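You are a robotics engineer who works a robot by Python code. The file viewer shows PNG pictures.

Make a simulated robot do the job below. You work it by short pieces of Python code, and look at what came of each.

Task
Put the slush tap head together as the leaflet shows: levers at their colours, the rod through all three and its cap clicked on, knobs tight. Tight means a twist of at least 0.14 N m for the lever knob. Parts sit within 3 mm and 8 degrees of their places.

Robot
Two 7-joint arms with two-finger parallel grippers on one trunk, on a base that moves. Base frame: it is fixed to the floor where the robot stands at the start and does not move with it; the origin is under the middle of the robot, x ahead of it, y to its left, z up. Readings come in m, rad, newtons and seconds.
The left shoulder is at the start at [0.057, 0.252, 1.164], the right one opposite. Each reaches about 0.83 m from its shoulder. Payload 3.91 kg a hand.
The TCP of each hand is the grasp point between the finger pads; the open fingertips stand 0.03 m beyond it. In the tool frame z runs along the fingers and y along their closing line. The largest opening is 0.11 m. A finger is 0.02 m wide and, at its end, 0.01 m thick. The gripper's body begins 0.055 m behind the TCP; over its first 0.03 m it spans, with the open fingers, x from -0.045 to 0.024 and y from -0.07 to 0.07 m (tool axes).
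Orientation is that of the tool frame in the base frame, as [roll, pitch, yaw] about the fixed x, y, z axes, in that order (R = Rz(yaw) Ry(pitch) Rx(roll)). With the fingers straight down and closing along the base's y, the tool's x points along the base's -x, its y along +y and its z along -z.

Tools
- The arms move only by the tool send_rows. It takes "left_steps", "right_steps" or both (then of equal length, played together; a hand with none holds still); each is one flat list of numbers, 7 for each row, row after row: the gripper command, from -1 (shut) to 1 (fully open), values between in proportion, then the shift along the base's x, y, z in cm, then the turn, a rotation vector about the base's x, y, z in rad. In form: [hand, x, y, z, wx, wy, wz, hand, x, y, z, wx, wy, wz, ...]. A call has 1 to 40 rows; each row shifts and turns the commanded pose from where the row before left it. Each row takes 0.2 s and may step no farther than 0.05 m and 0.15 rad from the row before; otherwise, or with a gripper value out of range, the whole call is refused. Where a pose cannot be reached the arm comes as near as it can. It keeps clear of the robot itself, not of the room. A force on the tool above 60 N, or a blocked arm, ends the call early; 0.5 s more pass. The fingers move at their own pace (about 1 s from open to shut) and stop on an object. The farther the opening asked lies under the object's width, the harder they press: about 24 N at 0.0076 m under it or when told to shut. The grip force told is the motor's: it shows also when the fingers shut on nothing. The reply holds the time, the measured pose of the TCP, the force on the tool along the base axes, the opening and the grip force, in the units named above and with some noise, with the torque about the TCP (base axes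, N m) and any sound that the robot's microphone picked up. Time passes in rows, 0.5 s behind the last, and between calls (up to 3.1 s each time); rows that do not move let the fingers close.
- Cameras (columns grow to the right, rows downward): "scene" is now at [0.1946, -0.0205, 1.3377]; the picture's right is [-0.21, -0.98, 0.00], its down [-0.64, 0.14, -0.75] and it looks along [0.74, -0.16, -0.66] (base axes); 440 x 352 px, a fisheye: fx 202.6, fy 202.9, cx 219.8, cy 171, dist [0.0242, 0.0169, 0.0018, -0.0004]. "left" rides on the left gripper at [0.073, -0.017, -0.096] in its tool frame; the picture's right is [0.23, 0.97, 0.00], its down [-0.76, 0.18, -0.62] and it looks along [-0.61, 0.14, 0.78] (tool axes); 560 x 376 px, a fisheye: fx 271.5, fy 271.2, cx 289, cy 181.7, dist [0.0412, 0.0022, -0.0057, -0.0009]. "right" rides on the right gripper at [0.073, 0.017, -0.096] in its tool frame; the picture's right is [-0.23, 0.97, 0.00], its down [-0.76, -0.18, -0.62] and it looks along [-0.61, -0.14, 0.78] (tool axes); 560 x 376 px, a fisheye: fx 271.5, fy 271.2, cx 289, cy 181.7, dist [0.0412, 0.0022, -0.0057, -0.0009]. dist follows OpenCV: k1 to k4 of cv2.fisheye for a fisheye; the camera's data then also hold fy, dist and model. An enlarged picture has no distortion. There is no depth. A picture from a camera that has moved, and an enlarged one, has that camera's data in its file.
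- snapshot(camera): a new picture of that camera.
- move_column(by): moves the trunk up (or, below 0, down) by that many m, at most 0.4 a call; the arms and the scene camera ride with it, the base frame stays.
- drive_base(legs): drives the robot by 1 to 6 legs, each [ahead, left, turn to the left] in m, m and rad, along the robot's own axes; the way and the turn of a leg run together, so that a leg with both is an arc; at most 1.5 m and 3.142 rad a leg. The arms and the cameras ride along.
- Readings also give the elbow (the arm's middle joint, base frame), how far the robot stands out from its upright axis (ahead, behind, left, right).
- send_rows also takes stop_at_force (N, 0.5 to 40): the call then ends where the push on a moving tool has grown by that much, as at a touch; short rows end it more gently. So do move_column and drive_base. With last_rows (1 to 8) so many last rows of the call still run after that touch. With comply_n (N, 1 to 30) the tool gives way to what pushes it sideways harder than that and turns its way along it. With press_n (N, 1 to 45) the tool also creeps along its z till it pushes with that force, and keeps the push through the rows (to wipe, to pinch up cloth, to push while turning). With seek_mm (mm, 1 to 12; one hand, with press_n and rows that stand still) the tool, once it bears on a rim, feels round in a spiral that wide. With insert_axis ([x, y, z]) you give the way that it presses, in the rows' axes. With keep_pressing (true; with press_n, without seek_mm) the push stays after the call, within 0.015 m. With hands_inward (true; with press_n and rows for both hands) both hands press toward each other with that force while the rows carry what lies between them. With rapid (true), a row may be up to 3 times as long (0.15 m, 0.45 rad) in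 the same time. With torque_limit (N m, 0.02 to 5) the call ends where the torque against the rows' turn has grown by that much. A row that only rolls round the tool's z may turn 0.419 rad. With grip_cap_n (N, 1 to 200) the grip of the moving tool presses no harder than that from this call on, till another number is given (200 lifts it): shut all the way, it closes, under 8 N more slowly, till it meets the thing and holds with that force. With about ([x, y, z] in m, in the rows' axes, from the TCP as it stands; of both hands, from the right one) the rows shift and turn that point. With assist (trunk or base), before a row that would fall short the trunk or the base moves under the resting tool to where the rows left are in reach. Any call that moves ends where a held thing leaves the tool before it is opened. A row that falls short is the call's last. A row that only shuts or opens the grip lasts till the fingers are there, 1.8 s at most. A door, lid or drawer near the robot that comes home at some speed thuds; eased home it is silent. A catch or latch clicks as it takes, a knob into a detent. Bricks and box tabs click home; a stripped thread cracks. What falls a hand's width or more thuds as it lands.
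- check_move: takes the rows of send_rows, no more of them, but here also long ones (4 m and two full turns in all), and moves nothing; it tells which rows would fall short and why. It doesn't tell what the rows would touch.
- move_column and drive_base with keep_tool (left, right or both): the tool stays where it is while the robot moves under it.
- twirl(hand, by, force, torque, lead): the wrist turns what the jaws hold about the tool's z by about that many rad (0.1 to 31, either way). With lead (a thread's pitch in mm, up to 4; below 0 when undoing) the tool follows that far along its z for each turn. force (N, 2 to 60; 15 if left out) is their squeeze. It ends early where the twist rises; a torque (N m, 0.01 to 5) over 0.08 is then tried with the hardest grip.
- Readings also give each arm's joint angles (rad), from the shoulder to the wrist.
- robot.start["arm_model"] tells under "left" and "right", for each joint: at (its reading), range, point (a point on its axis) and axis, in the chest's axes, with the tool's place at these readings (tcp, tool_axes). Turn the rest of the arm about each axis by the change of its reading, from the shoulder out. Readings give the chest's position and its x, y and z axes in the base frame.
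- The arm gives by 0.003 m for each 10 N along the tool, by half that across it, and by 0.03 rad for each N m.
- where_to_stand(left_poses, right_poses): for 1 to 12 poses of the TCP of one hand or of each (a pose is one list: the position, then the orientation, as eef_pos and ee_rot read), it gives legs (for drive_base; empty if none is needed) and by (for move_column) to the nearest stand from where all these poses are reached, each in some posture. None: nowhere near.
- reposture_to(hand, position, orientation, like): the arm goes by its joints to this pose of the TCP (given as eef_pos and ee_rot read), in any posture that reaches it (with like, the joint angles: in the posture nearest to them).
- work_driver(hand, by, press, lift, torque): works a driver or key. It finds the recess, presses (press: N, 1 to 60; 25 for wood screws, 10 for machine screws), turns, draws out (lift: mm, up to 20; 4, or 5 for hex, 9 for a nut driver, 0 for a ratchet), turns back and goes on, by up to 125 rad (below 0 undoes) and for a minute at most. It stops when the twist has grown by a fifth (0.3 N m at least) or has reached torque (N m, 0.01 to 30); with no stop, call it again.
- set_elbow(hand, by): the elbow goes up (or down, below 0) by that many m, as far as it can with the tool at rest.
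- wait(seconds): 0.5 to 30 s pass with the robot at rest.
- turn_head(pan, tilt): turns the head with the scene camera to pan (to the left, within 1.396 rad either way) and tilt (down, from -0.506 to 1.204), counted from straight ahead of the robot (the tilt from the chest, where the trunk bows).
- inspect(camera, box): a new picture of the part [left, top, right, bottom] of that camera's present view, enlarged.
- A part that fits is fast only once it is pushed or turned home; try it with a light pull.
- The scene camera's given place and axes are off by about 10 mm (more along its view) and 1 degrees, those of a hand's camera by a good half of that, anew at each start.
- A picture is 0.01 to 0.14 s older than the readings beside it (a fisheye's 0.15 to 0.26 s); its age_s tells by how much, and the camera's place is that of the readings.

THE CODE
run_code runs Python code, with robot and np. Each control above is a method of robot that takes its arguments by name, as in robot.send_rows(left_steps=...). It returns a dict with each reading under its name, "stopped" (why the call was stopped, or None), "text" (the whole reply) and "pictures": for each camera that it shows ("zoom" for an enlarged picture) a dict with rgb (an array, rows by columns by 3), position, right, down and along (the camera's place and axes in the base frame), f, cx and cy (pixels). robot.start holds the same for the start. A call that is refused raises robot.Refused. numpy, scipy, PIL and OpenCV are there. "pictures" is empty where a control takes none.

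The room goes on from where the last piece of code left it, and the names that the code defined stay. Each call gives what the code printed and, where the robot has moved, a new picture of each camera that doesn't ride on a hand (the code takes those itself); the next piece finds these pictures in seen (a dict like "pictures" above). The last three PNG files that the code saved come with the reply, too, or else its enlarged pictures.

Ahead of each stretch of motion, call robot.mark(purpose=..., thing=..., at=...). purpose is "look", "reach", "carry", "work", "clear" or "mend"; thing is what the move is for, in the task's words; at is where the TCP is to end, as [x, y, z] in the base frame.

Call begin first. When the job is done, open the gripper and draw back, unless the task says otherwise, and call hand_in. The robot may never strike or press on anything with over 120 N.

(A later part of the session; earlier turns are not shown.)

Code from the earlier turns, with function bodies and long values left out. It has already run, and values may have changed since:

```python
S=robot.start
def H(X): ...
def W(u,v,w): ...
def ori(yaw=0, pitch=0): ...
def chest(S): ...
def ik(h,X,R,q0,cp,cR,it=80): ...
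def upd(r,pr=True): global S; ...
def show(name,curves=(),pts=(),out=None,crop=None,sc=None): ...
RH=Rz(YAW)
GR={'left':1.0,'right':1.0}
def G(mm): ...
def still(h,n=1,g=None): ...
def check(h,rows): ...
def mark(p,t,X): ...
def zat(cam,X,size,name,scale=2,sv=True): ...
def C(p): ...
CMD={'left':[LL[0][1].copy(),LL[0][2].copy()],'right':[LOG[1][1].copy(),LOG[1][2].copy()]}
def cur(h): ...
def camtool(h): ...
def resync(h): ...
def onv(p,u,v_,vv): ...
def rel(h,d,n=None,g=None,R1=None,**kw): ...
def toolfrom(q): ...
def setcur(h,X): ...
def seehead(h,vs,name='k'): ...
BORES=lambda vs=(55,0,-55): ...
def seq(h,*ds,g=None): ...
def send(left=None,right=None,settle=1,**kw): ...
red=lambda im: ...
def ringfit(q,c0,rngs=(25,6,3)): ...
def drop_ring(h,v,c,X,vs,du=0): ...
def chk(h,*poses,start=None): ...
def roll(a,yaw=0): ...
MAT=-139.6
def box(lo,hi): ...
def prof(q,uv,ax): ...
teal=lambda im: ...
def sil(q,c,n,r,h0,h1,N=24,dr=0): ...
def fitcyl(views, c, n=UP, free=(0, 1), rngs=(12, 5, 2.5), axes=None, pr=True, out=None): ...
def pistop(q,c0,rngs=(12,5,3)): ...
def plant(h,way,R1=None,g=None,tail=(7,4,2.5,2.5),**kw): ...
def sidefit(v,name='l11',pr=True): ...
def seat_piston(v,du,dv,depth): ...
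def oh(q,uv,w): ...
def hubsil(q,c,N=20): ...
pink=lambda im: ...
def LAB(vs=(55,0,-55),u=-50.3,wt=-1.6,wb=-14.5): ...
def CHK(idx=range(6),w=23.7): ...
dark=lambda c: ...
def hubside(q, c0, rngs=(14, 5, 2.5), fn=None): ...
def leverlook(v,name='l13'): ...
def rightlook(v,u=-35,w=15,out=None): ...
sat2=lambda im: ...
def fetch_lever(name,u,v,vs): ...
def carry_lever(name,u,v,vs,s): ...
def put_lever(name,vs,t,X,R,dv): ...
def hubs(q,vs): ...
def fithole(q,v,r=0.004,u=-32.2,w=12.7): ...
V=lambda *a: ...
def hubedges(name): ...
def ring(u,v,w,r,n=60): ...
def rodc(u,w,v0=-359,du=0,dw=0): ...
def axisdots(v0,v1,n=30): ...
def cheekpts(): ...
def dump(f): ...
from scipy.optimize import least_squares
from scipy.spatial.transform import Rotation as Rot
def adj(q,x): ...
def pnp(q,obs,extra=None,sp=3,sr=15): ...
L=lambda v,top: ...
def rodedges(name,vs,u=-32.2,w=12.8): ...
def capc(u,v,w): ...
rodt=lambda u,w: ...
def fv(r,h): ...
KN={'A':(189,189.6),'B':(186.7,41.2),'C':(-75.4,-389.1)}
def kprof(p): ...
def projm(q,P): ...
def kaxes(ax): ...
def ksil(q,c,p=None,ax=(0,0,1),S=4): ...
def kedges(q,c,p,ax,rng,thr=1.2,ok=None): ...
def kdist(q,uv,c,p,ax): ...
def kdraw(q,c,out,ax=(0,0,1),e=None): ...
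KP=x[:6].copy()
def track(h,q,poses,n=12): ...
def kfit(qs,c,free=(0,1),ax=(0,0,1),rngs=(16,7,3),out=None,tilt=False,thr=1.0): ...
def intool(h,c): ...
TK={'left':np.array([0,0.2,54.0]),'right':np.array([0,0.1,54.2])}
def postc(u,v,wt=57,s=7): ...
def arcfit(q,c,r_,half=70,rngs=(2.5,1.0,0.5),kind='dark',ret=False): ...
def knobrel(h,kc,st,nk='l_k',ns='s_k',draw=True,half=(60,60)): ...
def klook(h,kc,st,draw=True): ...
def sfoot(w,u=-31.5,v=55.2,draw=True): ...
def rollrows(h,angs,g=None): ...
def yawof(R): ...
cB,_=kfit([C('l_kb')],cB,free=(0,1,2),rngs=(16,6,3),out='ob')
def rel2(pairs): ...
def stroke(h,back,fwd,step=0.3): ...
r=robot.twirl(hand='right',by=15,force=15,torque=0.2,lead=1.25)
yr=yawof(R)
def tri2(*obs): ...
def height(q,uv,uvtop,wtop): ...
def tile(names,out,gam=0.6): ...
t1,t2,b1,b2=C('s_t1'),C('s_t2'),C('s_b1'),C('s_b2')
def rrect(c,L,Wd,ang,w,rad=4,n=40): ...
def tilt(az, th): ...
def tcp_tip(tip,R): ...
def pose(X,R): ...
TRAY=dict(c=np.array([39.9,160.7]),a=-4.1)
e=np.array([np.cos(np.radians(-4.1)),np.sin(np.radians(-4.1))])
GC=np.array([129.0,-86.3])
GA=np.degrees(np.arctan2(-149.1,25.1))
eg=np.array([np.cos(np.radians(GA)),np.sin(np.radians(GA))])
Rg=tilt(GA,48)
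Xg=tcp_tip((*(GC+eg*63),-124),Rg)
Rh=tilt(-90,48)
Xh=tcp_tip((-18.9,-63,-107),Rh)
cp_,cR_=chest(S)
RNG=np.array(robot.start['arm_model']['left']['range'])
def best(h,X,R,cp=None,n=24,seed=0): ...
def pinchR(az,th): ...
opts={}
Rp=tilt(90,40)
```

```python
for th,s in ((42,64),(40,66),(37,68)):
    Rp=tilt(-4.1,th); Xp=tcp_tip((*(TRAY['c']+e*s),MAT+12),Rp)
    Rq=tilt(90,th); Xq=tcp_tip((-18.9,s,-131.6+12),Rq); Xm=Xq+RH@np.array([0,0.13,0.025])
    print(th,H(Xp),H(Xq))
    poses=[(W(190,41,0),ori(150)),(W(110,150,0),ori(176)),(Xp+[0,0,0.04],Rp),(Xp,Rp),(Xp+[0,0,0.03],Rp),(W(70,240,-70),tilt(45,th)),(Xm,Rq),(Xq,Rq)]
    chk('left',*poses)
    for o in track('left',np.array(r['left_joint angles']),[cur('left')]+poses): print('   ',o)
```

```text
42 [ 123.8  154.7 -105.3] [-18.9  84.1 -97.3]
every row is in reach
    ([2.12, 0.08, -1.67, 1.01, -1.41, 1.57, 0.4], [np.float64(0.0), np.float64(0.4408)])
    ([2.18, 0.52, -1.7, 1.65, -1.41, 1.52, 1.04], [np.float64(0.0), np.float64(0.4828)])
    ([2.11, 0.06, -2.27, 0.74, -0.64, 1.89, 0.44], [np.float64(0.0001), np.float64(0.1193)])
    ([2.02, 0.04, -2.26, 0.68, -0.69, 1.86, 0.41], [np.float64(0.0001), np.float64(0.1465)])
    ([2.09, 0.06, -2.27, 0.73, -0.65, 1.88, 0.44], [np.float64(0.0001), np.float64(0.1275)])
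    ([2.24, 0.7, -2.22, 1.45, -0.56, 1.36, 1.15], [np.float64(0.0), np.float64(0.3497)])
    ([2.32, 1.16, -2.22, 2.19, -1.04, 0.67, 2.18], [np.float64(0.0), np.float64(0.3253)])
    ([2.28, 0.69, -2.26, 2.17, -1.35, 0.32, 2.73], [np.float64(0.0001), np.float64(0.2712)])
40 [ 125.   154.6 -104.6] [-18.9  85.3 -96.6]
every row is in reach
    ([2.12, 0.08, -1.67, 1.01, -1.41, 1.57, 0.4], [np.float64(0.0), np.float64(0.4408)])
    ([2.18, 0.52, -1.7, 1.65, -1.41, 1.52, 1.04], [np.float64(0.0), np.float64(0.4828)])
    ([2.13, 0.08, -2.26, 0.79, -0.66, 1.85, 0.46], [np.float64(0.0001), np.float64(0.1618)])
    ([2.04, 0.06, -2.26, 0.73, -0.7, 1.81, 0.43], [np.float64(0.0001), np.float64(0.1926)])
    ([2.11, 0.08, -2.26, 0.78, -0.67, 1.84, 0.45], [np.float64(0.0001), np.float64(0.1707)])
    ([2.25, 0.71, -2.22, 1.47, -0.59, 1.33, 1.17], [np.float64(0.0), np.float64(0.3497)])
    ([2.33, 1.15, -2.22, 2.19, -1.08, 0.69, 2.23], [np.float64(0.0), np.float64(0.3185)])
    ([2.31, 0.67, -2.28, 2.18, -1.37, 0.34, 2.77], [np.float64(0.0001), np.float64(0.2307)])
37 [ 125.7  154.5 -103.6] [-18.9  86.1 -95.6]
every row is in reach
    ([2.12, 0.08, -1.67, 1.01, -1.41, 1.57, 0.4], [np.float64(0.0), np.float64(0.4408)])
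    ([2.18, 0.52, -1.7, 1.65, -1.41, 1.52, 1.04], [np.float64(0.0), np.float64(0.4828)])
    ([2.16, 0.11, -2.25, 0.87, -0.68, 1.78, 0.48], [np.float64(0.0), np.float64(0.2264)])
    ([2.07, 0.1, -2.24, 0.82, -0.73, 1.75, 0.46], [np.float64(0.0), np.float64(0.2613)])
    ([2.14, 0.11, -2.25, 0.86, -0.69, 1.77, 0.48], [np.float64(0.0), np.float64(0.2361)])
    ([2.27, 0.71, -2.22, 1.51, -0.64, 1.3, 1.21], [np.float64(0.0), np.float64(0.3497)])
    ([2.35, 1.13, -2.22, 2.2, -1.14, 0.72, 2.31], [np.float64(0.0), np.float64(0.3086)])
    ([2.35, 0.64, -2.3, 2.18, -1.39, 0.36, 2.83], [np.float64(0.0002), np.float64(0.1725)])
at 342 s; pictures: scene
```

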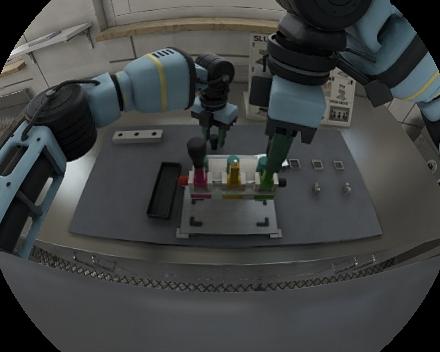

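```python
mark('reach','lever knob',cur('left')[0])
r=send(left=still('left',1,-1),settle=1)
zat('left',W(*KN['B'],-112),100,'l_kb',sv=False)
cB,_=kfit([C('l_kb')],cB,free=(0,1),rngs=(16,6,3)); TK['left']=intool('left',cB); print(TK['left'])
XY=W(-31.7,0.8,128.8)
c0=H(cur('left')[0]); c1=H(cur('right')[0])
Rg=tilt(GA,48); Xg=tcp_tip((*(GC+eg*63),-123.5),Rg); Xgh=Xg+np.array([0,0,0.028])
rl=plant('left',[W(c0[0],c0[1],-30),W(110,15,135),W(-31.7,0.8,156),XY],R1=ori(232),rspan=(0.1,0.85),rnd=0.03,n=20)
rr=plant('right',[W(c1[0],c1[1],165),W(10,-150,150),W(135,-185,10),Xgh],R1=Rg,g=G(66),gspan=(0.3,0.7),rspan=(0.2,0.85),rnd=0.025,n=20)
print(len(rl),len(rr))
PL=np.array([H(p) for p in np.cumsum(rl[:,1:4],0)/100+cur('left')[0]]); PR=np.array([H(p) for p in np.cumsum(rr[:,1:4],0)/100+cur('right')[0]])
print(np.round(np.c_[PL,PR,np.linalg.norm(PL[:,:2]-PR[:,:2],axis=1)],0))
check('right',rr)
print(track('left',np.array(r['left_joint angles']),[cur('left'),(W(110,15,135),ori(190)),(XY,ori(232))]))
```

```text
left aim [189.5  42.  -84. ] cam [189.   41.8 -85.5] read [190.1  41.4 -83.9] rot err [3.6 6.4 0.2] 
  F [ 0.2 -0.4  0.9] M [ 0.01 -0.02  0.03] w 0.0252 gf 24.2 q [1.997, 0.072, -1.731, 1.004, -1.475, 1.445, 0.396]
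t 342.3 stopped None ['left_mean force: [-0.44, -0.04, -0.1]', 'right_mean force: [0.16, 0.32, -0.23]', "left joints allow a turn about the tool's z of: [3.316, -2.618]"] chest [0.2564, -0.2121, 1.1727]
knob [ 189.03   41.84 -138.89] ax [   0.    0. 1000.] n [98] med 0.059
[ 0.392  -0.1044 53.3797]
24 24
[[ 190.   42.  -77.  -32.  -53.  121.  242.]
 [ 190.   42.  -61.  -32.  -53.  137.  242.]
 [ 188.   42.  -40.  -30.  -59.  158.  240.]
 [ 183.   40.  -19.  -22.  -78.  161.  236.]
 [ 175.   37.   -0.  -13.  -98.  158.  232.]
 [ 166.   34.   19.   -4. -118.  155.  228.]
 [ 157.   31.   38.    6. -138.  151.  227.]
 [ 148.   28.   56.   19. -151.  140.  221.]
 [ 139.   25.   75.   34. -157.  124.  210.]
 [ 130.   22.   94.   48. -161.  107.  200.]
 [ 120.   19.  113.   62. -165.   91.  192.]
 [ 107.   16.  128.   77. -169.   75.  187.]
 [  88.   13.  138.   92. -173.   59.  186.]
 [  68.   11.  141.  106. -177.   42.  192.]
 [  47.    9.  144.  120. -181.   26.  203.]
 [  26.    7.  147.  132. -183.    7.  217.]
 [   5.    4.  150.  137. -181.  -14.  228.]
 [ -15.    2.  153.  139. -177.  -36.  237.]
 [ -31.    1.  152.  141. -174.  -52.  245.]
 [ -32.    1.  145.  142. -173.  -60.  246.]
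 [ -32.    1.  138.  142. -172.  -67.  245.]
 [ -32.    1.  134.  143. -171.  -70.  245.]
 [ -32.    1.  131.  143. -171.  -73.  245.]
 [ -32.    1.  129.  143. -170.  -75.  245.]]
every row is in reach
[([2.43, 0.11, -1.69, 1.23, -1.13, 1.66, 1.29], [np.float64(0.0), np.float64(0.3492)]), ([2.62, 0.19, -1.71, 1.77, -0.96, 1.46, 2.4], [np.float64(0.0), np.float64(0.3494)])]
at 342 s; pictures: scene, 1004_zoom.png
```

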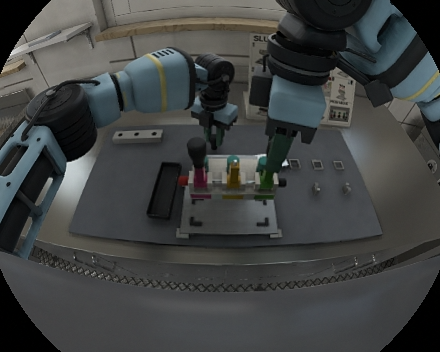

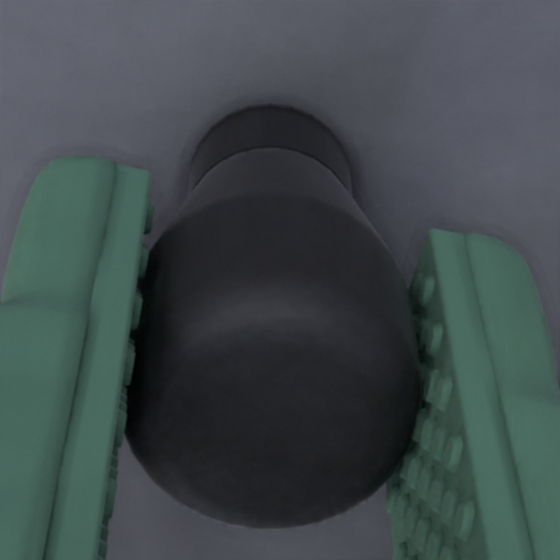

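```python
rl=V(still('left',2),plant('left',[W(c0[0],c0[1],-30),W(110,15,135),W(-31.7,0.8,156),XY],R1=ori(240),rspan=(0.1,0.85),rnd=0.03,n=20))
mark('carry','lever knob',XY)
r=send(left=rl,right=rr,settle=3)
X,R=camtool('left'); kc=H(X+R@TK['left']/1000); print(kc)
d=klook('left',kc-[0,0,2.5],(-31.5,0,57.4))
zat('scene',W(-32,0,60),110,'s_k1')
```

```text
left aim [-31.7   0.8 128.8] cam [-32.4  -0.7 127.4] read [-31.4   1.2 128.2] rot err [-6.6 -0.2 -4.9] 
  F [-0.  -1.1 -0.4] M [-0.01  0.02  0.  ] w 0.0252 gf 24.5 q [2.501, 0.201, -1.585, 1.772, -1.061, 1.553, 2.601]
right aim [ 143.2 -170.4  -75.4] cam [ 142.6 -169.1  -75.6] read [ 143.3 -170.   -76.5] rot err [ 3.7  1.4 -0.8] 
  F [-0.2  0.  -0.3] M [-0.02  0.04 -0.02] w 0.0662 gf 0.0 q [1.651, 0.799, -1.316, 1.393, 2.147, -1.25, -1.318]
t 348.2 stopped None ['left_mean force: [0.21, -0.01, -0.43]', 'right_mean force: [-0.41, -0.05, -0.03]', "left joints allow a turn about the tool's z of: [5.76, -0.524]", "right joints allow a turn about the tool's z of: [4.712, -1.745]"] chest [0.2564, -0.2121, 1.1726]
[-32.3  -0.7  74. ]
dark [-32.69  -1.93  71.5 ] 55 57 0.081
sat [-32.78  -1.44  57.4 ] 39 46 0.039
dark [-31.17  -0.7   71.5 ] 53 57 0.048
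sat [-31.5   -0.32  57.4 ] 55 57 0.066
foot - stud base [ 0.12 -0.37 14.34] res [-0.    0.01 -0.    0.   -0.01  0.  ]
at 348 s; pictures: scene, o_l_k.png, o_s_k.png, s_k1.png
```

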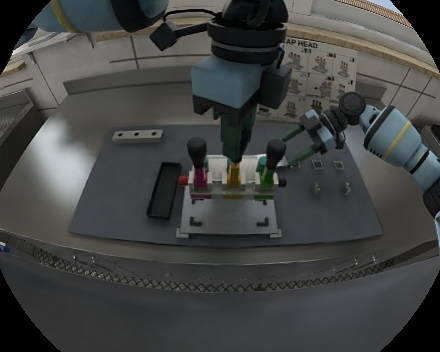

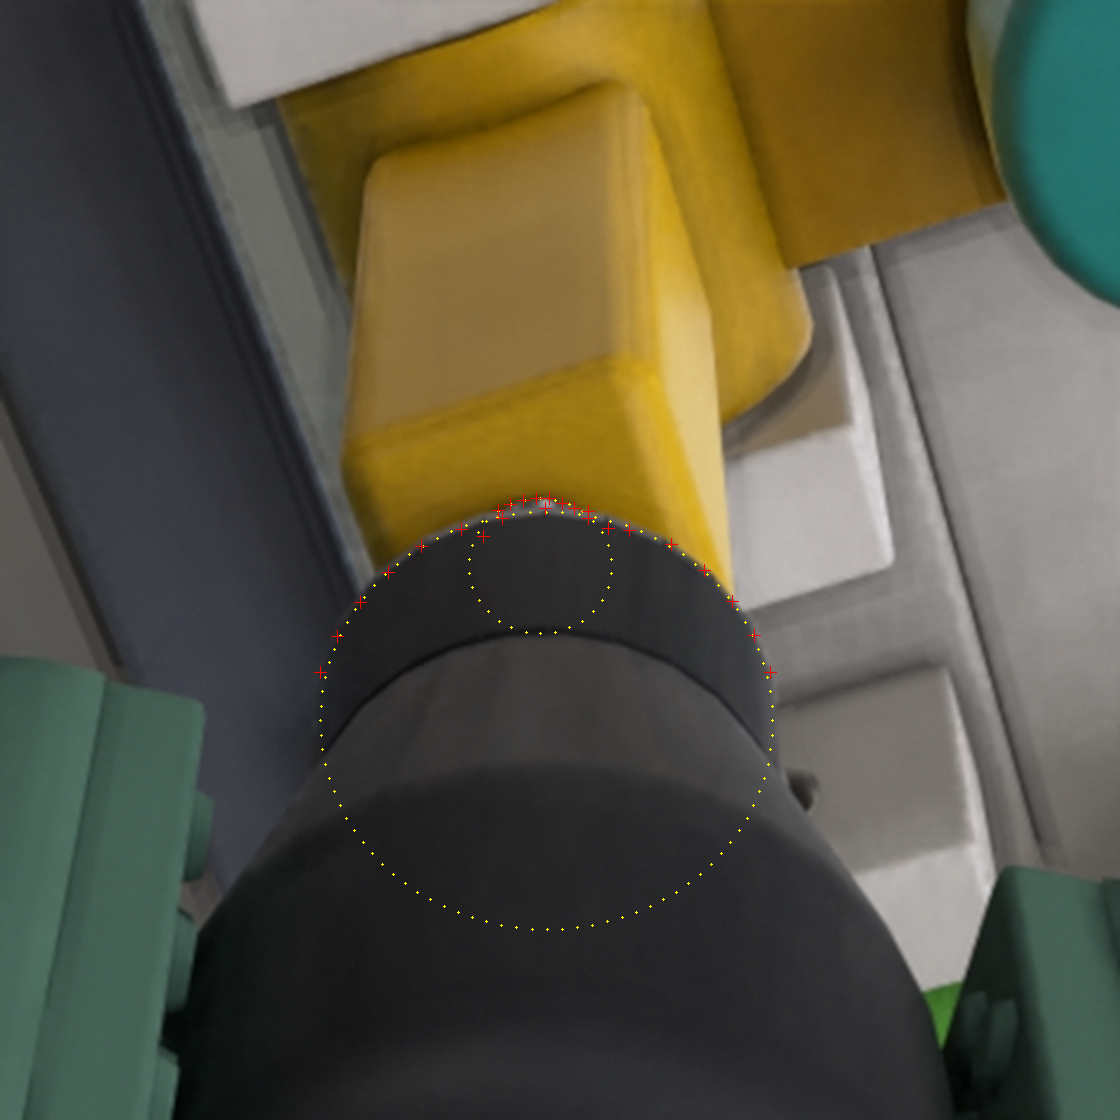

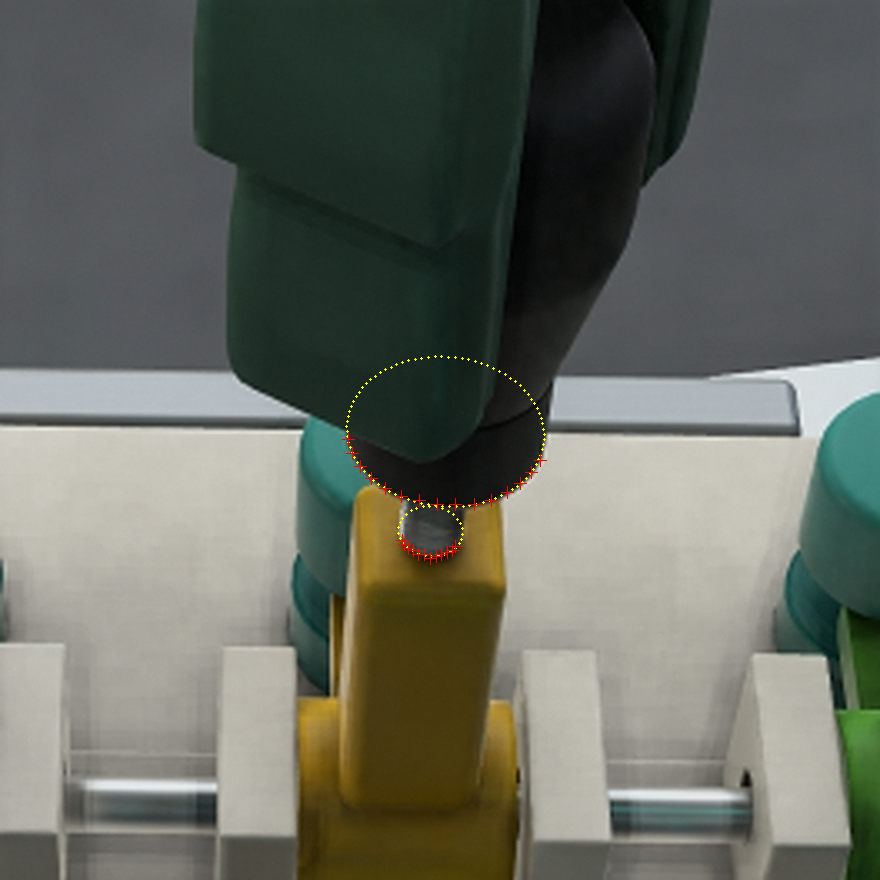

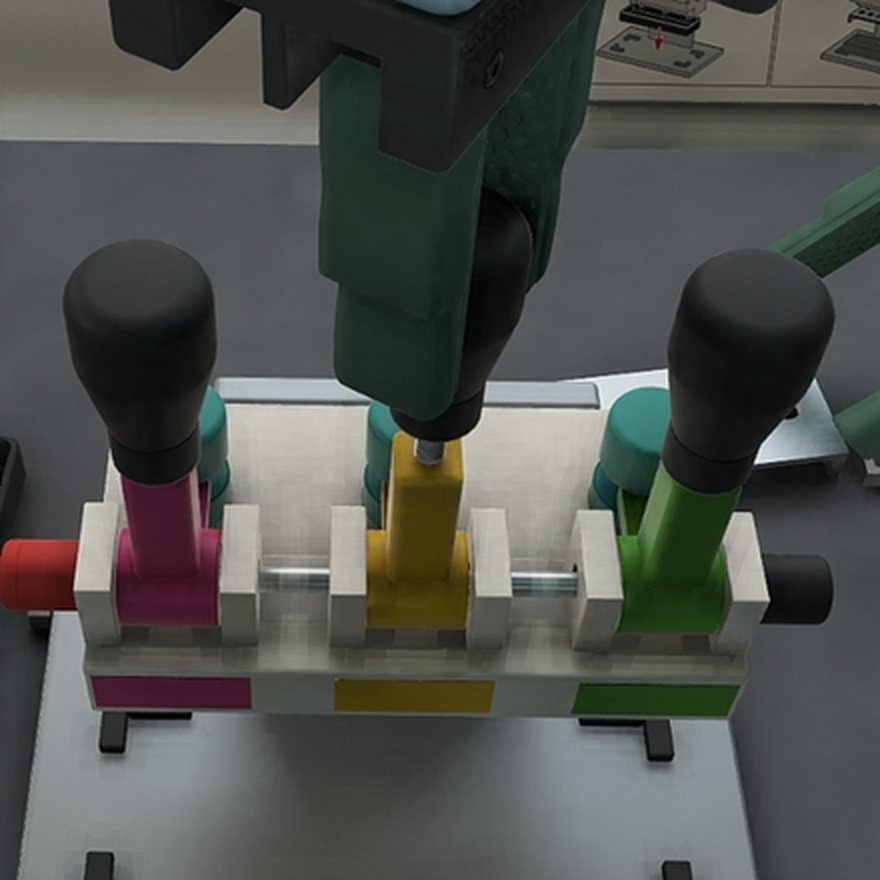

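```python
mark('carry','lever knob',cur('left')[0]+RH@np.array([-0.1,0.3,-11])/1000)
r=send(left=seq('left',(-0.1,0.3,-1.4),(0,0,-1.5),(0,0,-1.1),*[(0,0,-1.0)]*7),stop_at_force=2.5)
g=sfoot(61.5,-31.5,-0.3)
```

```text
left aim [-31.8   1.1 117.8] cam [-31.3   0.5 116.5] read [-32.1   1.1 118.1] rot err [-5.6  1.1 -4.1] 
  F [ 0.3 -0.  -0.9] M [0.03 0.04 0.  ] w 0.0252 gf 24.0 q [2.485, 0.202, -1.599, 1.789, -1.079, 1.534, 2.609]
t 350.6 stopped None ["left joints allow a turn about the tool's z of: [5.76, -0.524]"] chest [0.2565, -0.2121, 1.1726]
dark [-30.9  -1.   61.5] 47 49 0.059
foot at u=-31.5: [-31.5   -0.93  62.23]
at 351 s; pictures: scene, o_s_k.png
```

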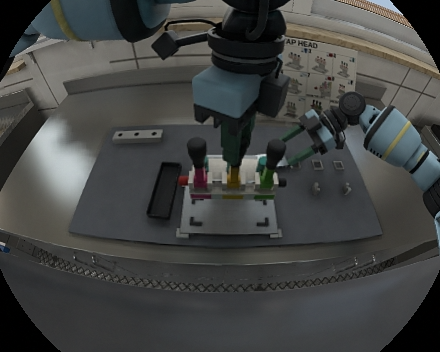

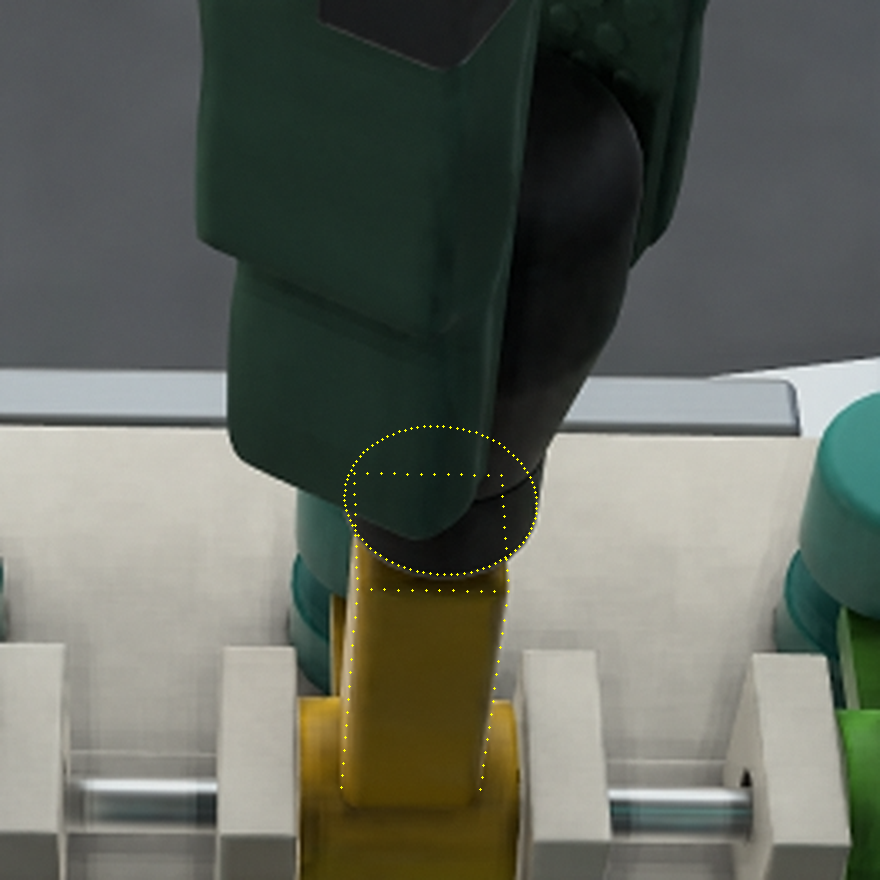

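```python
mark('work','lever knob',cur('left')[0]-np.array([0,0,0.002]))
rows=V(seq('left',(-0.2,0.5,-0.6)),rollrows('left',[0.1,0.22]+[0.3]*15+[0.2,0.1]))
r=send(left=rows,press_n=4,torque_limit=0.1)
try: g=sfoot(60.3,-31.5,-0.3)
except Exception as ex: print(ex)
```

```text
left aim [-32.    1.6 117.2] cam [-31.4   1.7 115.8] read [-31.8   1.9 115.7] rot err [-11.   -5.1  -4.9] 
  F [-1.2 -2.9  5.6] M [-0.11  0.09  0.05] w 0.0252 gf 24.4 q [2.032, 0.11, -1.119, 1.798, -1.421, 1.993, -2.354]
t 355.1 stopped None ["left joints allow a turn about the tool's z of: [0.524, -5.76]"] chest [0.256, -0.2122, 1.1727]
dark [-32.11  -0.18  60.3 ] 41 43 0.077
foot at u=-31.5: [-31.5   -0.25  59.55]
at 355 s; pictures: scene, o_s_k.png
```

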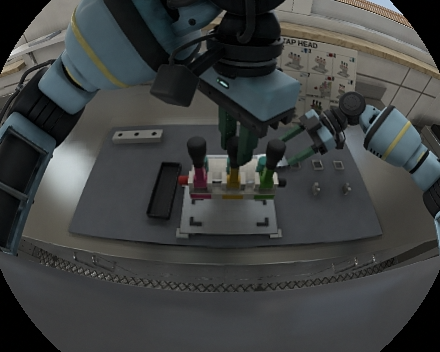

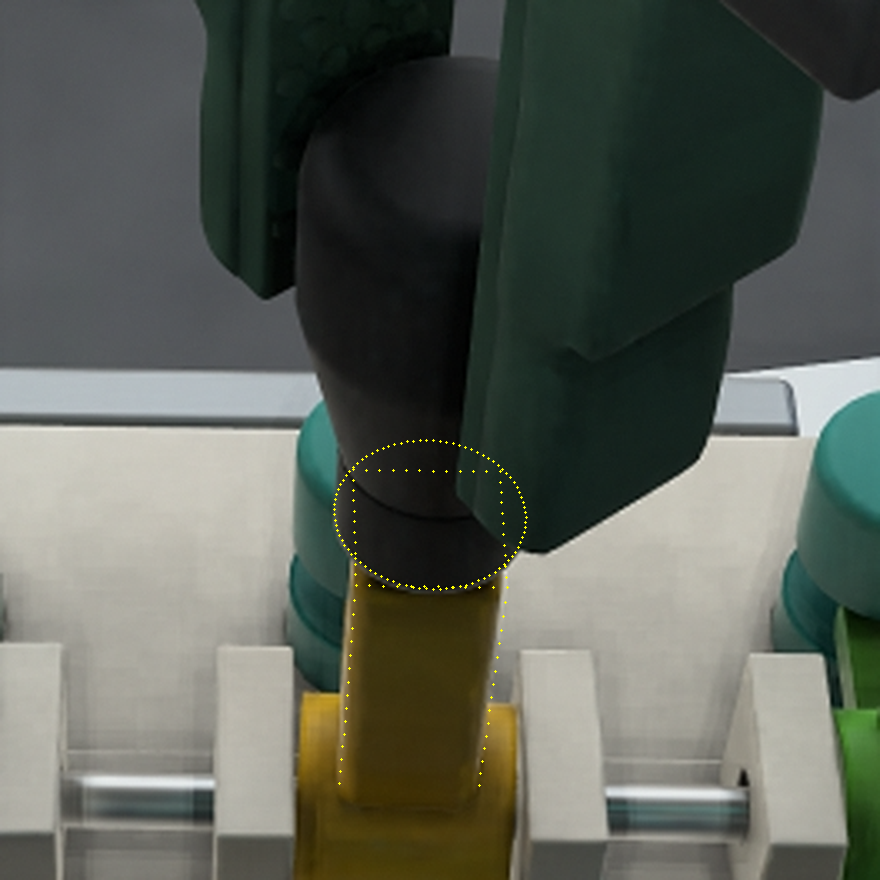

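```python
def stroke(h,back,fwd,step=0.3,shift=(0,0,0)):
    nb=int(np.ceil((back-0.45)/0.4)); ab=[0.2]+[(back-0.45)/nb]*nb+[0.25]
    rows=V(seq(h,shift,g=G(35)),rollrows(h,[-a for a in ab],G(35)),still(h,1,-1))
    r=send(**{h:rows},settle=0)
    nf=int(np.ceil((fwd-0.55)/step)); af=[0.15]+[(fwd-0.55)/nf]*nf+[0.25,0.15]
    r=send(**{h:rollrows(h,af)},press_n=3,torque_limit=0.1)
    return r
mark('work','lever knob',cur('left')[0]-np.array([0,0,0.002]))
r=stroke('left',5.1,4.9,shift=(-0.2,-0.7,0))
if not r['stopped']:
    r=stroke('left',4.9,4.6)
try: g=sfoot(58.5,-31.5,-0.3)
except Exception as ex: print(ex)
```

```text
left aim [-31.6   1.  115.8] cam [-32.3   1.1 113.4] read [-30.3  -0.1 114.6] rot err [ 2.1 -5.7  5.9] 
  F [ 0.2 -0.1  0.4] M [-0.01 -0.03  0.01] w 0.0252 gf 24.3 q [2.71, 0.169, -1.841, 1.799, -0.897, 1.321, 2.468]
t 359.8 stopped None ["left joints allow a turn about the tool's z of: [5.76, -0.524]"] chest [0.2565, -0.2121, 1.1725]
left aim [-31.6   1.  115.8] cam [-30.7   2.  114.2] read [-30.5   1.2 112.9] rot err [ 8.9 -7.   7.2] 
  F [1.  1.2 2.6] M [ 0.18 -0.09  0.01] w 0.0252 gf 23.5 q [2.121, 0.145, -1.22, 1.799, -1.361, 1.897, -2.164]
t 363.8 stopped None ["left joints allow a turn about the tool's z of: [0.873, -5.411]"] chest [0.2564, -0.212, 1.1725]
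left aim [-30.7   2.  114.2] cam [-32.5   0.7 111.9] read [-32.5   0.2 112.1] rot err [10.8  3.3  1.6] 
  F [ 0.7  0.1 -0.3] M [-0.03  0.01 -0.01] w 0.0252 gf 23.9 q [2.717, 0.159, -1.845, 1.794, -0.892, 1.332, 2.471]
t 367.9 stopped None ["left joints allow a turn about the tool's z of: [5.76, -0.524]"] chest [0.2561, -0.2123, 1.1728]
left aim [-30.7   2.  114.2] cam [-31.8   1.  111. ] read [-31.2   0.8 111.6] rot err [-4.9  9.8 -0.1] 
  F [-0.2 -0.8  3.3] M [0.   0.   0.03] w 0.0252 gf 23.4 q [2.145, 0.155, -1.246, 1.799, -1.337, 1.864, -1.871]
t 371.9 stopped None ["left joints allow a turn about the tool's z of: [1.047, -5.236]"] chest [0.256, -0.2123, 1.1729]
dark [-31.02  -0.54  58.5 ] 47 47 0.066
foot at u=-31.5: [-31.5   -0.49  59.09]
at 372 s; pictures: scene, o_s_k.png
```

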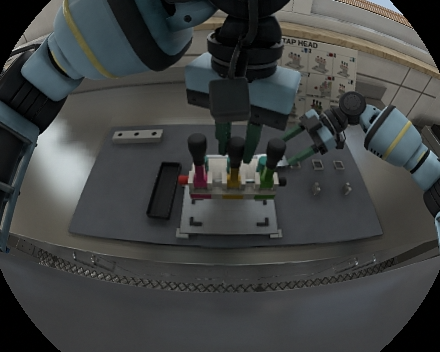

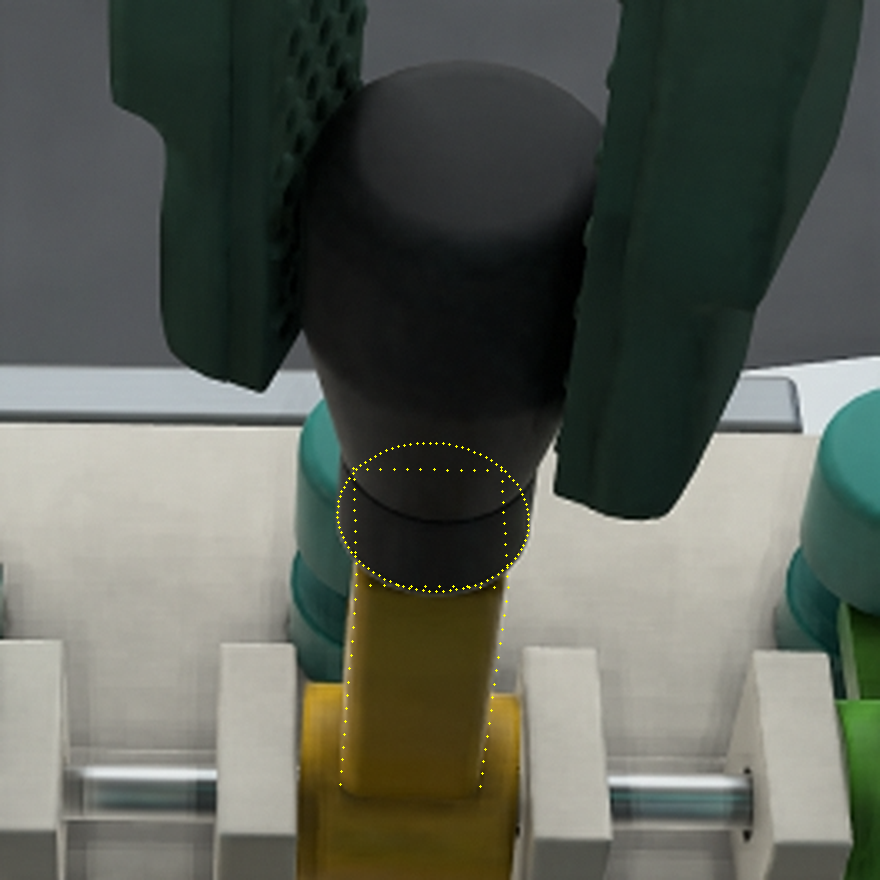

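```python
mark('work','lever knob',cur('left')[0]-np.array([0,0,0.0012]))
r=robot.twirl(hand='left',by=15,force=15,torque=0.2,lead=1.25)
upd(r,False); print(r['text'].split('\n')[0],r['text'].split('\n')[-4:], r['left_grip_width'], r['left_joint angles'])
X,R=camtool('left'); yl=yawof(R); print(H(X),yl, np.round(RH.T@R[:,2],4))
zat('scene',W(-32,0,50),110,'s_k1')
```

```text
time_s: 408.3 ['head pan, tilt: [0.0, 0.918]', 'fingers rolled: 4.328', 'strokes: 5', 'stopped: the twist at the wrist rose to the torque asked for'] 0.0403 [2.257, 0.185, -1.367, 1.799, -1.26, 1.747, 1.059]
[-29.9   0.4 111.5] 145.43049302416674 [ 0.0065 -0.0054 -1.    ]
at 408 s; pictures: scene, s_k1.png
```

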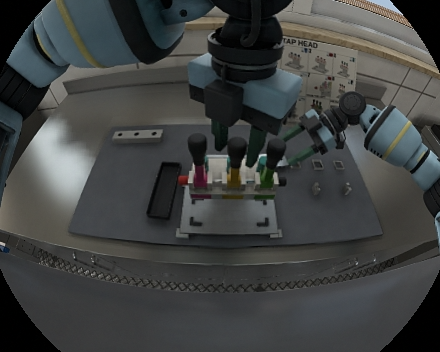

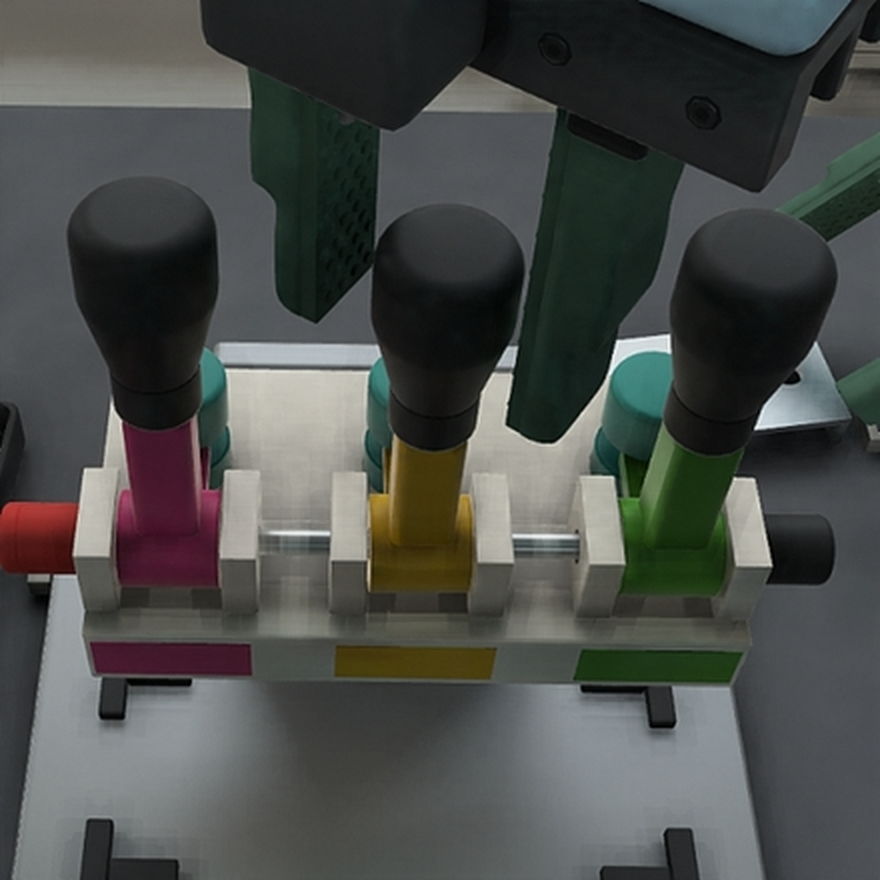

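```python
def lean(v,out=None,a0=0):
    zat('scene',W(-34,v,78),35,'s_l%d'%v,sv=False); q=C('s_l%d'%v)
    x=np.array([a0,v-0.7,0.0])
    def un(x):
        a=np.radians(x[0]); ax=np.array([np.sin(a),np.sin(np.radians(x[2])),np.cos(a)]); ax/=np.linalg.norm(ax)
        return np.array([-31.9,x[1],13.2])+44*ax,ax
    for rng in (22,10,4,2.5):
        c,ax=un(x); E=kedges(q,c,KP,ax,rng,0.8,ok=True)
        s=least_squares(lambda x:kdist(q,E,un(x)[0],KP,un(x)[1]),x,loss='cauchy',f_scale=0.15,max_nfev=12); x=s.x
    c,ax=un(x); print(v,'lean back %.1f deg, side %.1f, hub v %.1f'%(x[0],x[2],x[1]),'foot',np.round(c,1),len(E),round(np.median(np.abs(s.fun)),2))
    if out: kdraw(q,c,out,ax,E)
    return x
for v,a0 in ((55,0),(0,-2.5),(-55,-2.5)): lean(v,'ol%d'%v,a0)
```

```text
55 lean back 5.7 deg, side 0.3, hub v 54.4 foot [-27.5  54.7  57. ] 159 0.1
0 lean back 0.9 deg, side 0.1, hub v -1.0 foot [-31.2  -0.9  57.2] 159 0.12
-55 lean back 0.7 deg, side 0.1, hub v -56.4 foot [-31.4 -56.3  57.2] 151 0.12
at 408 s; pictures: ol55.png, ol0.png, ol-55.png
```

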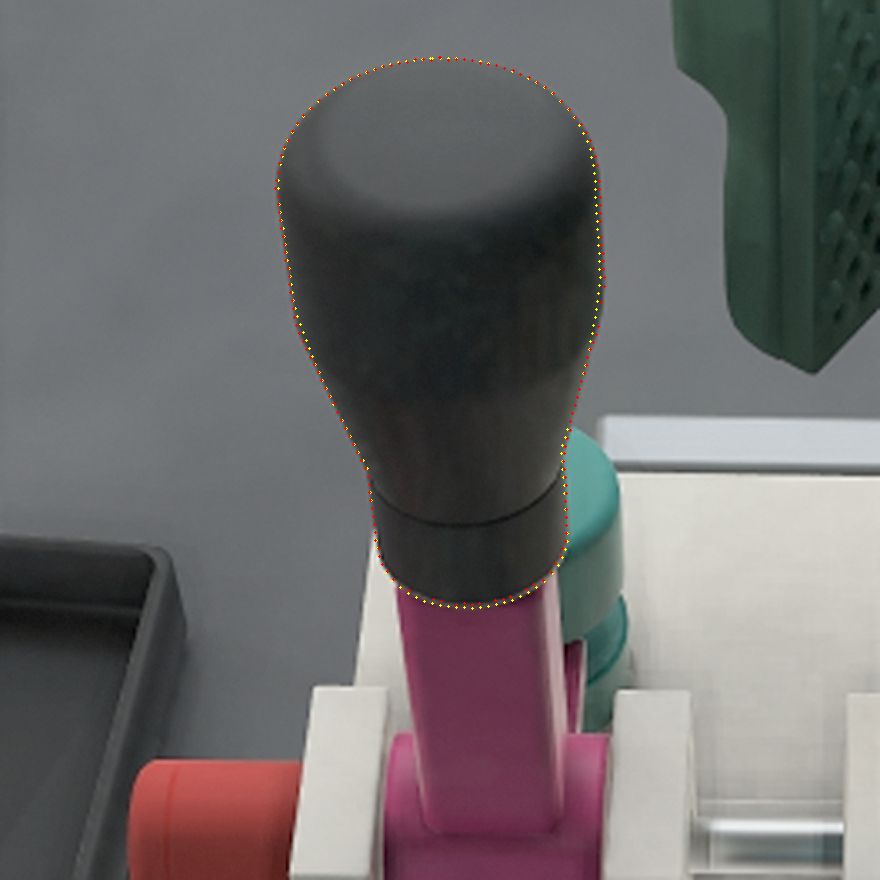

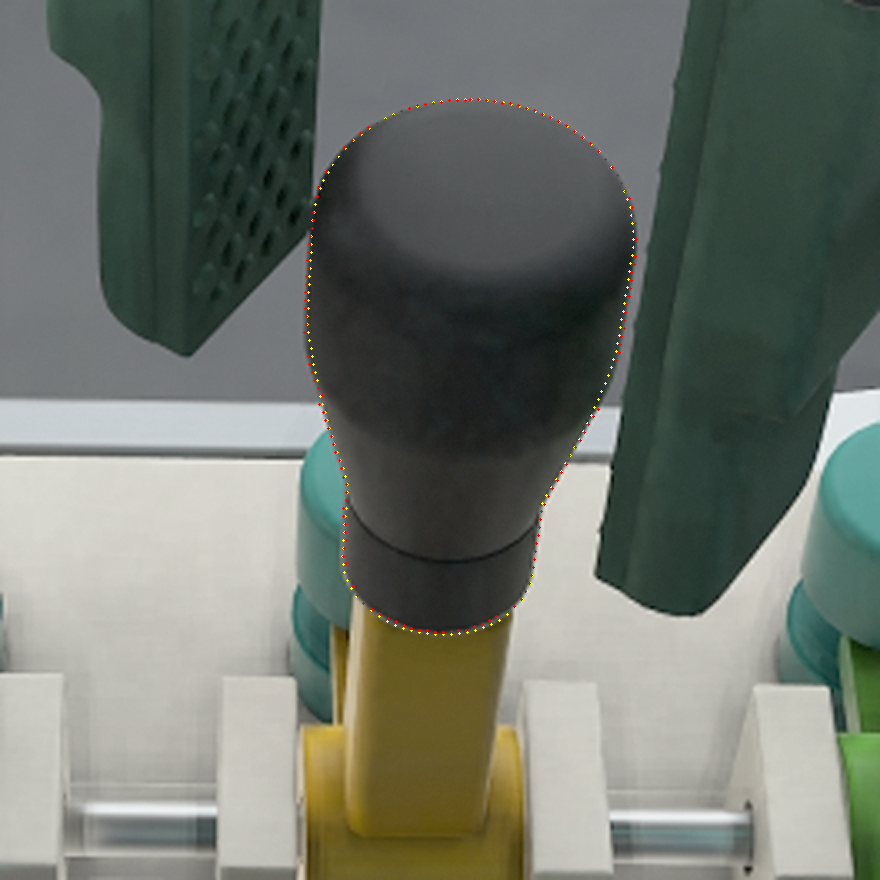

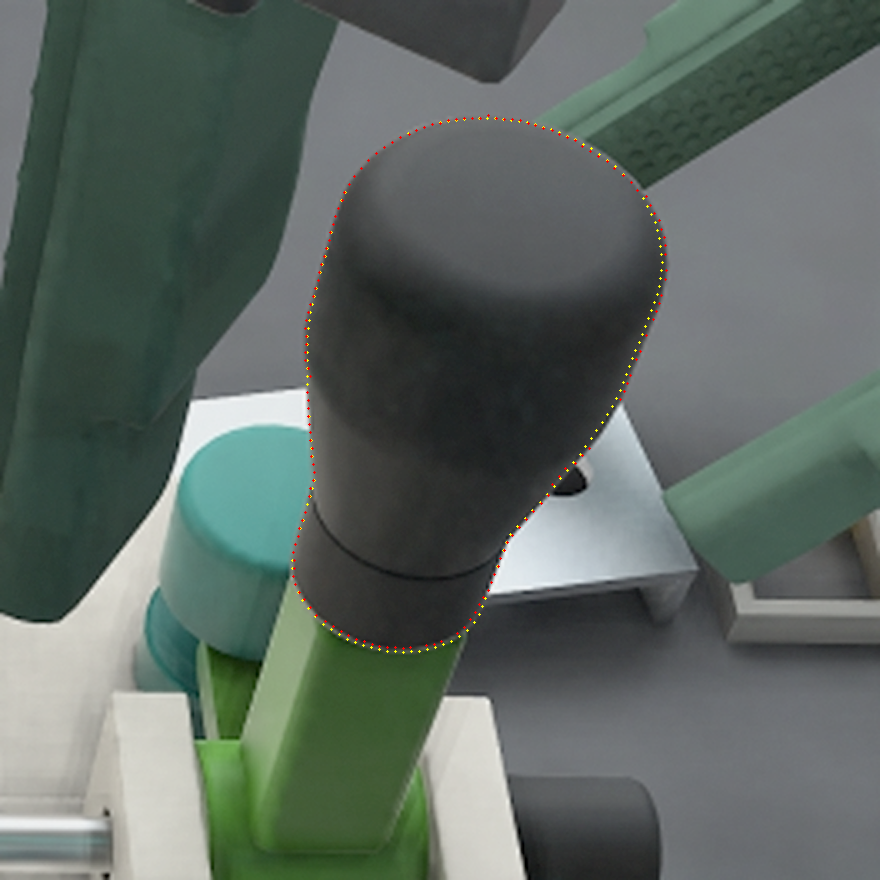

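```python
resync('left'); CMD['left'][1]=ori(yl); GR['left']=G(40)
c0=H(cur('left')[0])
XS=W(4,55.3,121)
rl=plant('left',[W(c0[0],c0[1],150),W(8,48,150),XS],R1=ori(178),g=G(4),gspan=(0.35,0.7),rspan=(0.3,0.8),rnd=0.02,n=11,tail=(4,2.5,2))
P=np.array([H(p) for p in np.cumsum(rl[:,1:4],0)/100+cur('left')[0]])
print(np.round(np.c_[P,(rl[:,0]+1)*55,np.degrees(np.cumsum(rl[:,6]))],0))
```

```text
[[-30.   0. 116.  40.   0.]
 [-30.   0. 124.  40.   0.]
 [-30.   1. 136.  40.   0.]
 [-26.   5. 146.  40.   2.]
 [-19.  14. 150.  30.   9.]
 [-12.  23. 150.  19.  17.]
 [ -4.  32. 150.   8.  24.]
 [  3.  42. 149.   4.  31.]
 [  7.  50. 142.   4.  33.]
 [  6.  52. 133.   4.  33.]
 [  5.  53. 129.   4.  33.]
 [  5.  54. 125.   4.  33.]
 [  4.  55. 123.   4.  33.]
 [  4.  55. 121.   4.  33.]]
at 408 s; pictures: none, as the robot has not moved
```

```python
mark('mend','pink lever',W(-7,55.3,121))
r=send(left=rl,settle=0)
r=send(left=V(seq('left',(-2.5,0,0),(-2.5,0,0),(-2,0,0),(-1.8,0,0),(-1.5,0,0),(-1.2,0,0)),still('left',1)),stop_at_force=3)
xs=[lean(v,'ol%d'%v if v==55 else None,a0) for v,a0 in ((55,1.5),(0,0.8),(-55,0.8))]
```

```text
left aim [  4.   55.3 121. ] cam [  3.   55.4 120.7] read [  4.   54.6 121.1] rot err [-6.  -5.8 -2.1] 
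  F [-0.5 -0.1  0.6] M [-0.   -0.02 -0.01] w 0.0045 gf 0.1 q [2.337, 0.344, -1.471, 1.798, -1.203, 1.696, 1.45]
t 411.5 stopped None ["left joints allow a turn about the tool's z of: [4.538, -1.92]"] chest [0.2557, -0.2133, 1.1742]
left aim [ -7.5  55.3 121. ] cam [ -9.1  55.3 120.5] read [ -9.   55.6 121. ] rot err [-3.5 -7.2 -4. ] 
  F [ 0.1 -0.1 -0.5] M [0.01 0.03 0.02] w 0.0045 gf 0.1 q [2.34, 0.351, -1.464, 1.84, -1.192, 1.689, 1.487]
t 413.3 stopped None ['left_mean force: [0.09, 0.02, -0.56]', 'right_mean force: [-0.15, -0.17, -0.08]', "left joints allow a turn about the tool's z of: [4.538, -1.92]"] chest [0.2558, -0.2133, 1.1742]
55 lean back 0.2 deg, side 0.1, hub v 54.5 foot [-31.8  54.7  57.2] 152 0.1
0 lean back 0.9 deg, side 0.1, hub v -1.0 foot [-31.2  -1.   57.2] 154 0.13
-55 lean back 0.8 deg, side -0.0, hub v -56.3 foot [-31.3 -56.3  57.2] 150 0.12
at 413 s; pictures: scene, ol55.png
```

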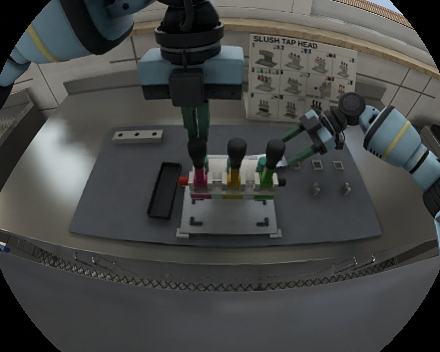

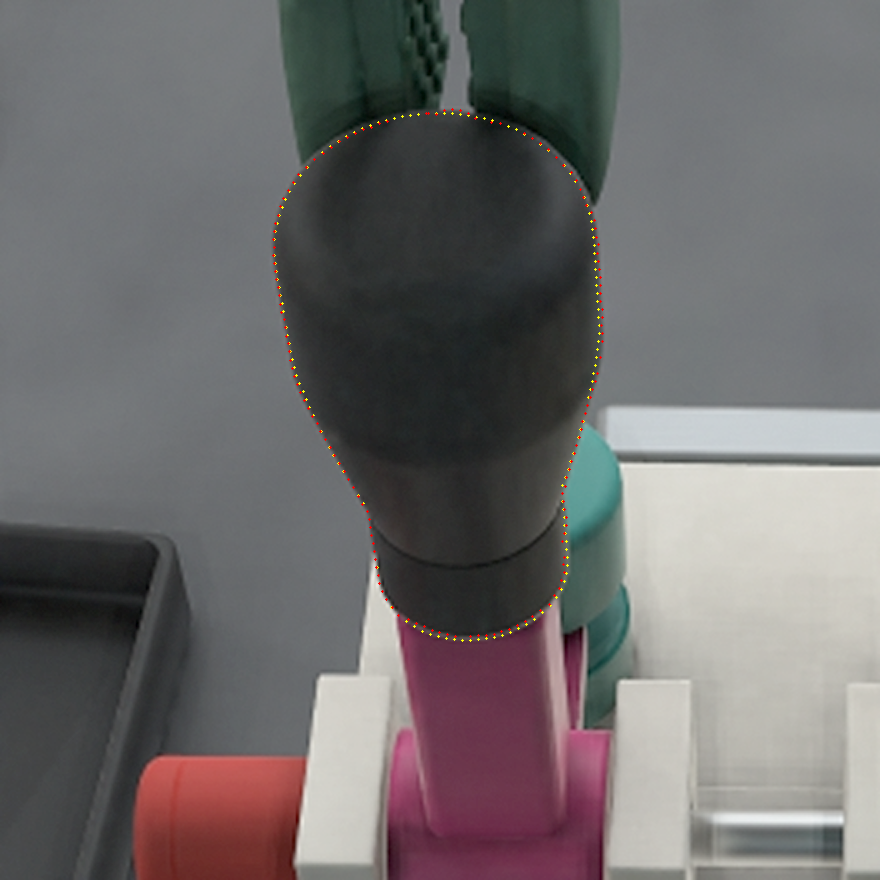

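```python
TH=40; ST=66
Rp=tilt(-4.1,TH); Xp=tcp_tip((*(TRAY['c']+e*ST),MAT+1+12),Rp); Xph=Xp+np.array([0,0,0.024])
mark('reach','drip tray',Xph)
r0=seq('left',(1.2,0,0),(2.5,0,0),(5,0,0))
st=(cur('left')[0]+RH@np.array([8.7,0,0])/1000,cur('left')[1])
rl=plant('left',[W(35,80,122),W(120,153,20),Xph],R1=Rp,g=G(74),gspan=(0.2,0.7),rspan=(0.15,0.85),rnd=0.03,start=st)
rl=V(r0,rl)
P=np.array([H(p) for p in np.cumsum(rl[:,1:4],0)/100+cur('left')[0]])
print(np.round(np.c_[P,(rl[:,0]+1)*55],0), H(Xph))
check('left',rl)
```

```text
[[ -6.  55. 121.   4.]
 [ -4.  55. 121.   4.]
 [  1.  55. 121.   4.]
 [  9.  61. 121.   4.]
 [ 25.  73. 121.   4.]
 [ 44.  88. 110.   5.]
 [ 59. 101.  93.  19.]
 [ 74. 114.  75.  32.]
 [ 89. 126.  57.  46.]
 [104. 139.  39.  60.]
 [116. 149.  18.  73.]
 [121. 153.  -8.  74.]
 [123. 154. -34.  74.]
 [124. 154. -54.  74.]
 [124. 154. -64.  74.]
 [124. 154. -71.  74.]
 [125. 154. -75.  74.]
 [125. 155. -77.  74.]
 [125. 155. -80.  74.]] [125.  154.6 -79.6]
every row is in reach
at 413 s; pictures: scene
```

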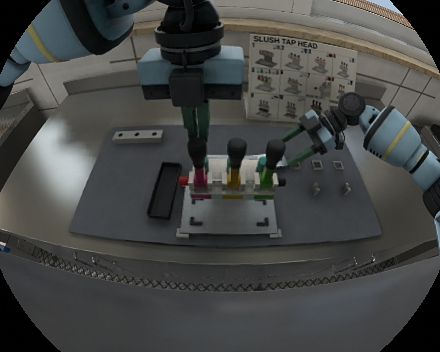

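```python
r=send(left=rl,settle=2)
xs=[lean(v,None,0.8) for v in (55,0,-55)]
zat('left',W(105,156,-125),90,'l_t',sv=False)
zat('scene',W(110,156,-118),50,'s_t1',sv=False)
def trayc(c,a,wb,h=17): return [rrect(c,160.5,56,a,wb+h),rrect(c,154.5,50,a,wb+h,rad=2),rrect(c,160.5,56,a,wb)]
def bright(q,g=0.6):
    q=dict(q); q['rgb']=(255*(np.asarray(q['rgb'])/255.)**g).astype(np.uint8); return q
show(bright(C('l_t')),trayc(TRAY['c'],-4.1,MAT+1),[],'o1')
show(bright(C('s_t1')),trayc(TRAY['c'],-4.1,MAT),[],'o2')
```

```text
left aim [125.  154.6 -79.6] cam [123.7 155.1 -80.5] read [124.2 156.1 -81. ] rot err [-1.7 -8.   1.3] 
  F [-1.   0.9  0.2] M [-0.01 -0.03  0.01] w 0.0743 gf 0.1 q [1.988, 0.155, -1.909, 0.799, -0.974, 1.922, 0.56]
t 417.6 stopped None ['left_mean force: [-0.43, 0.09, -0.22]', 'right_mean force: [-0.28, 0.02, 0.06]', "left joints allow a turn about the tool's z of: [3.491, -2.618]"] chest [0.2563, -0.2123, 1.1722]
55 lean back 0.3 deg, side -0.2, hub v 55.0 foot [-31.7  54.9  57.2] 163 0.09
0 lean back 0.9 deg, side 0.2, hub v -1.1 foot [-31.2  -0.9  57.2] 159 0.1
-55 lean back 0.6 deg, side 0.2, hub v -56.5 foot [-31.4 -56.3  57.2] 148 0.1
at 418 s; pictures: scene, o1.png, o2.png
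```

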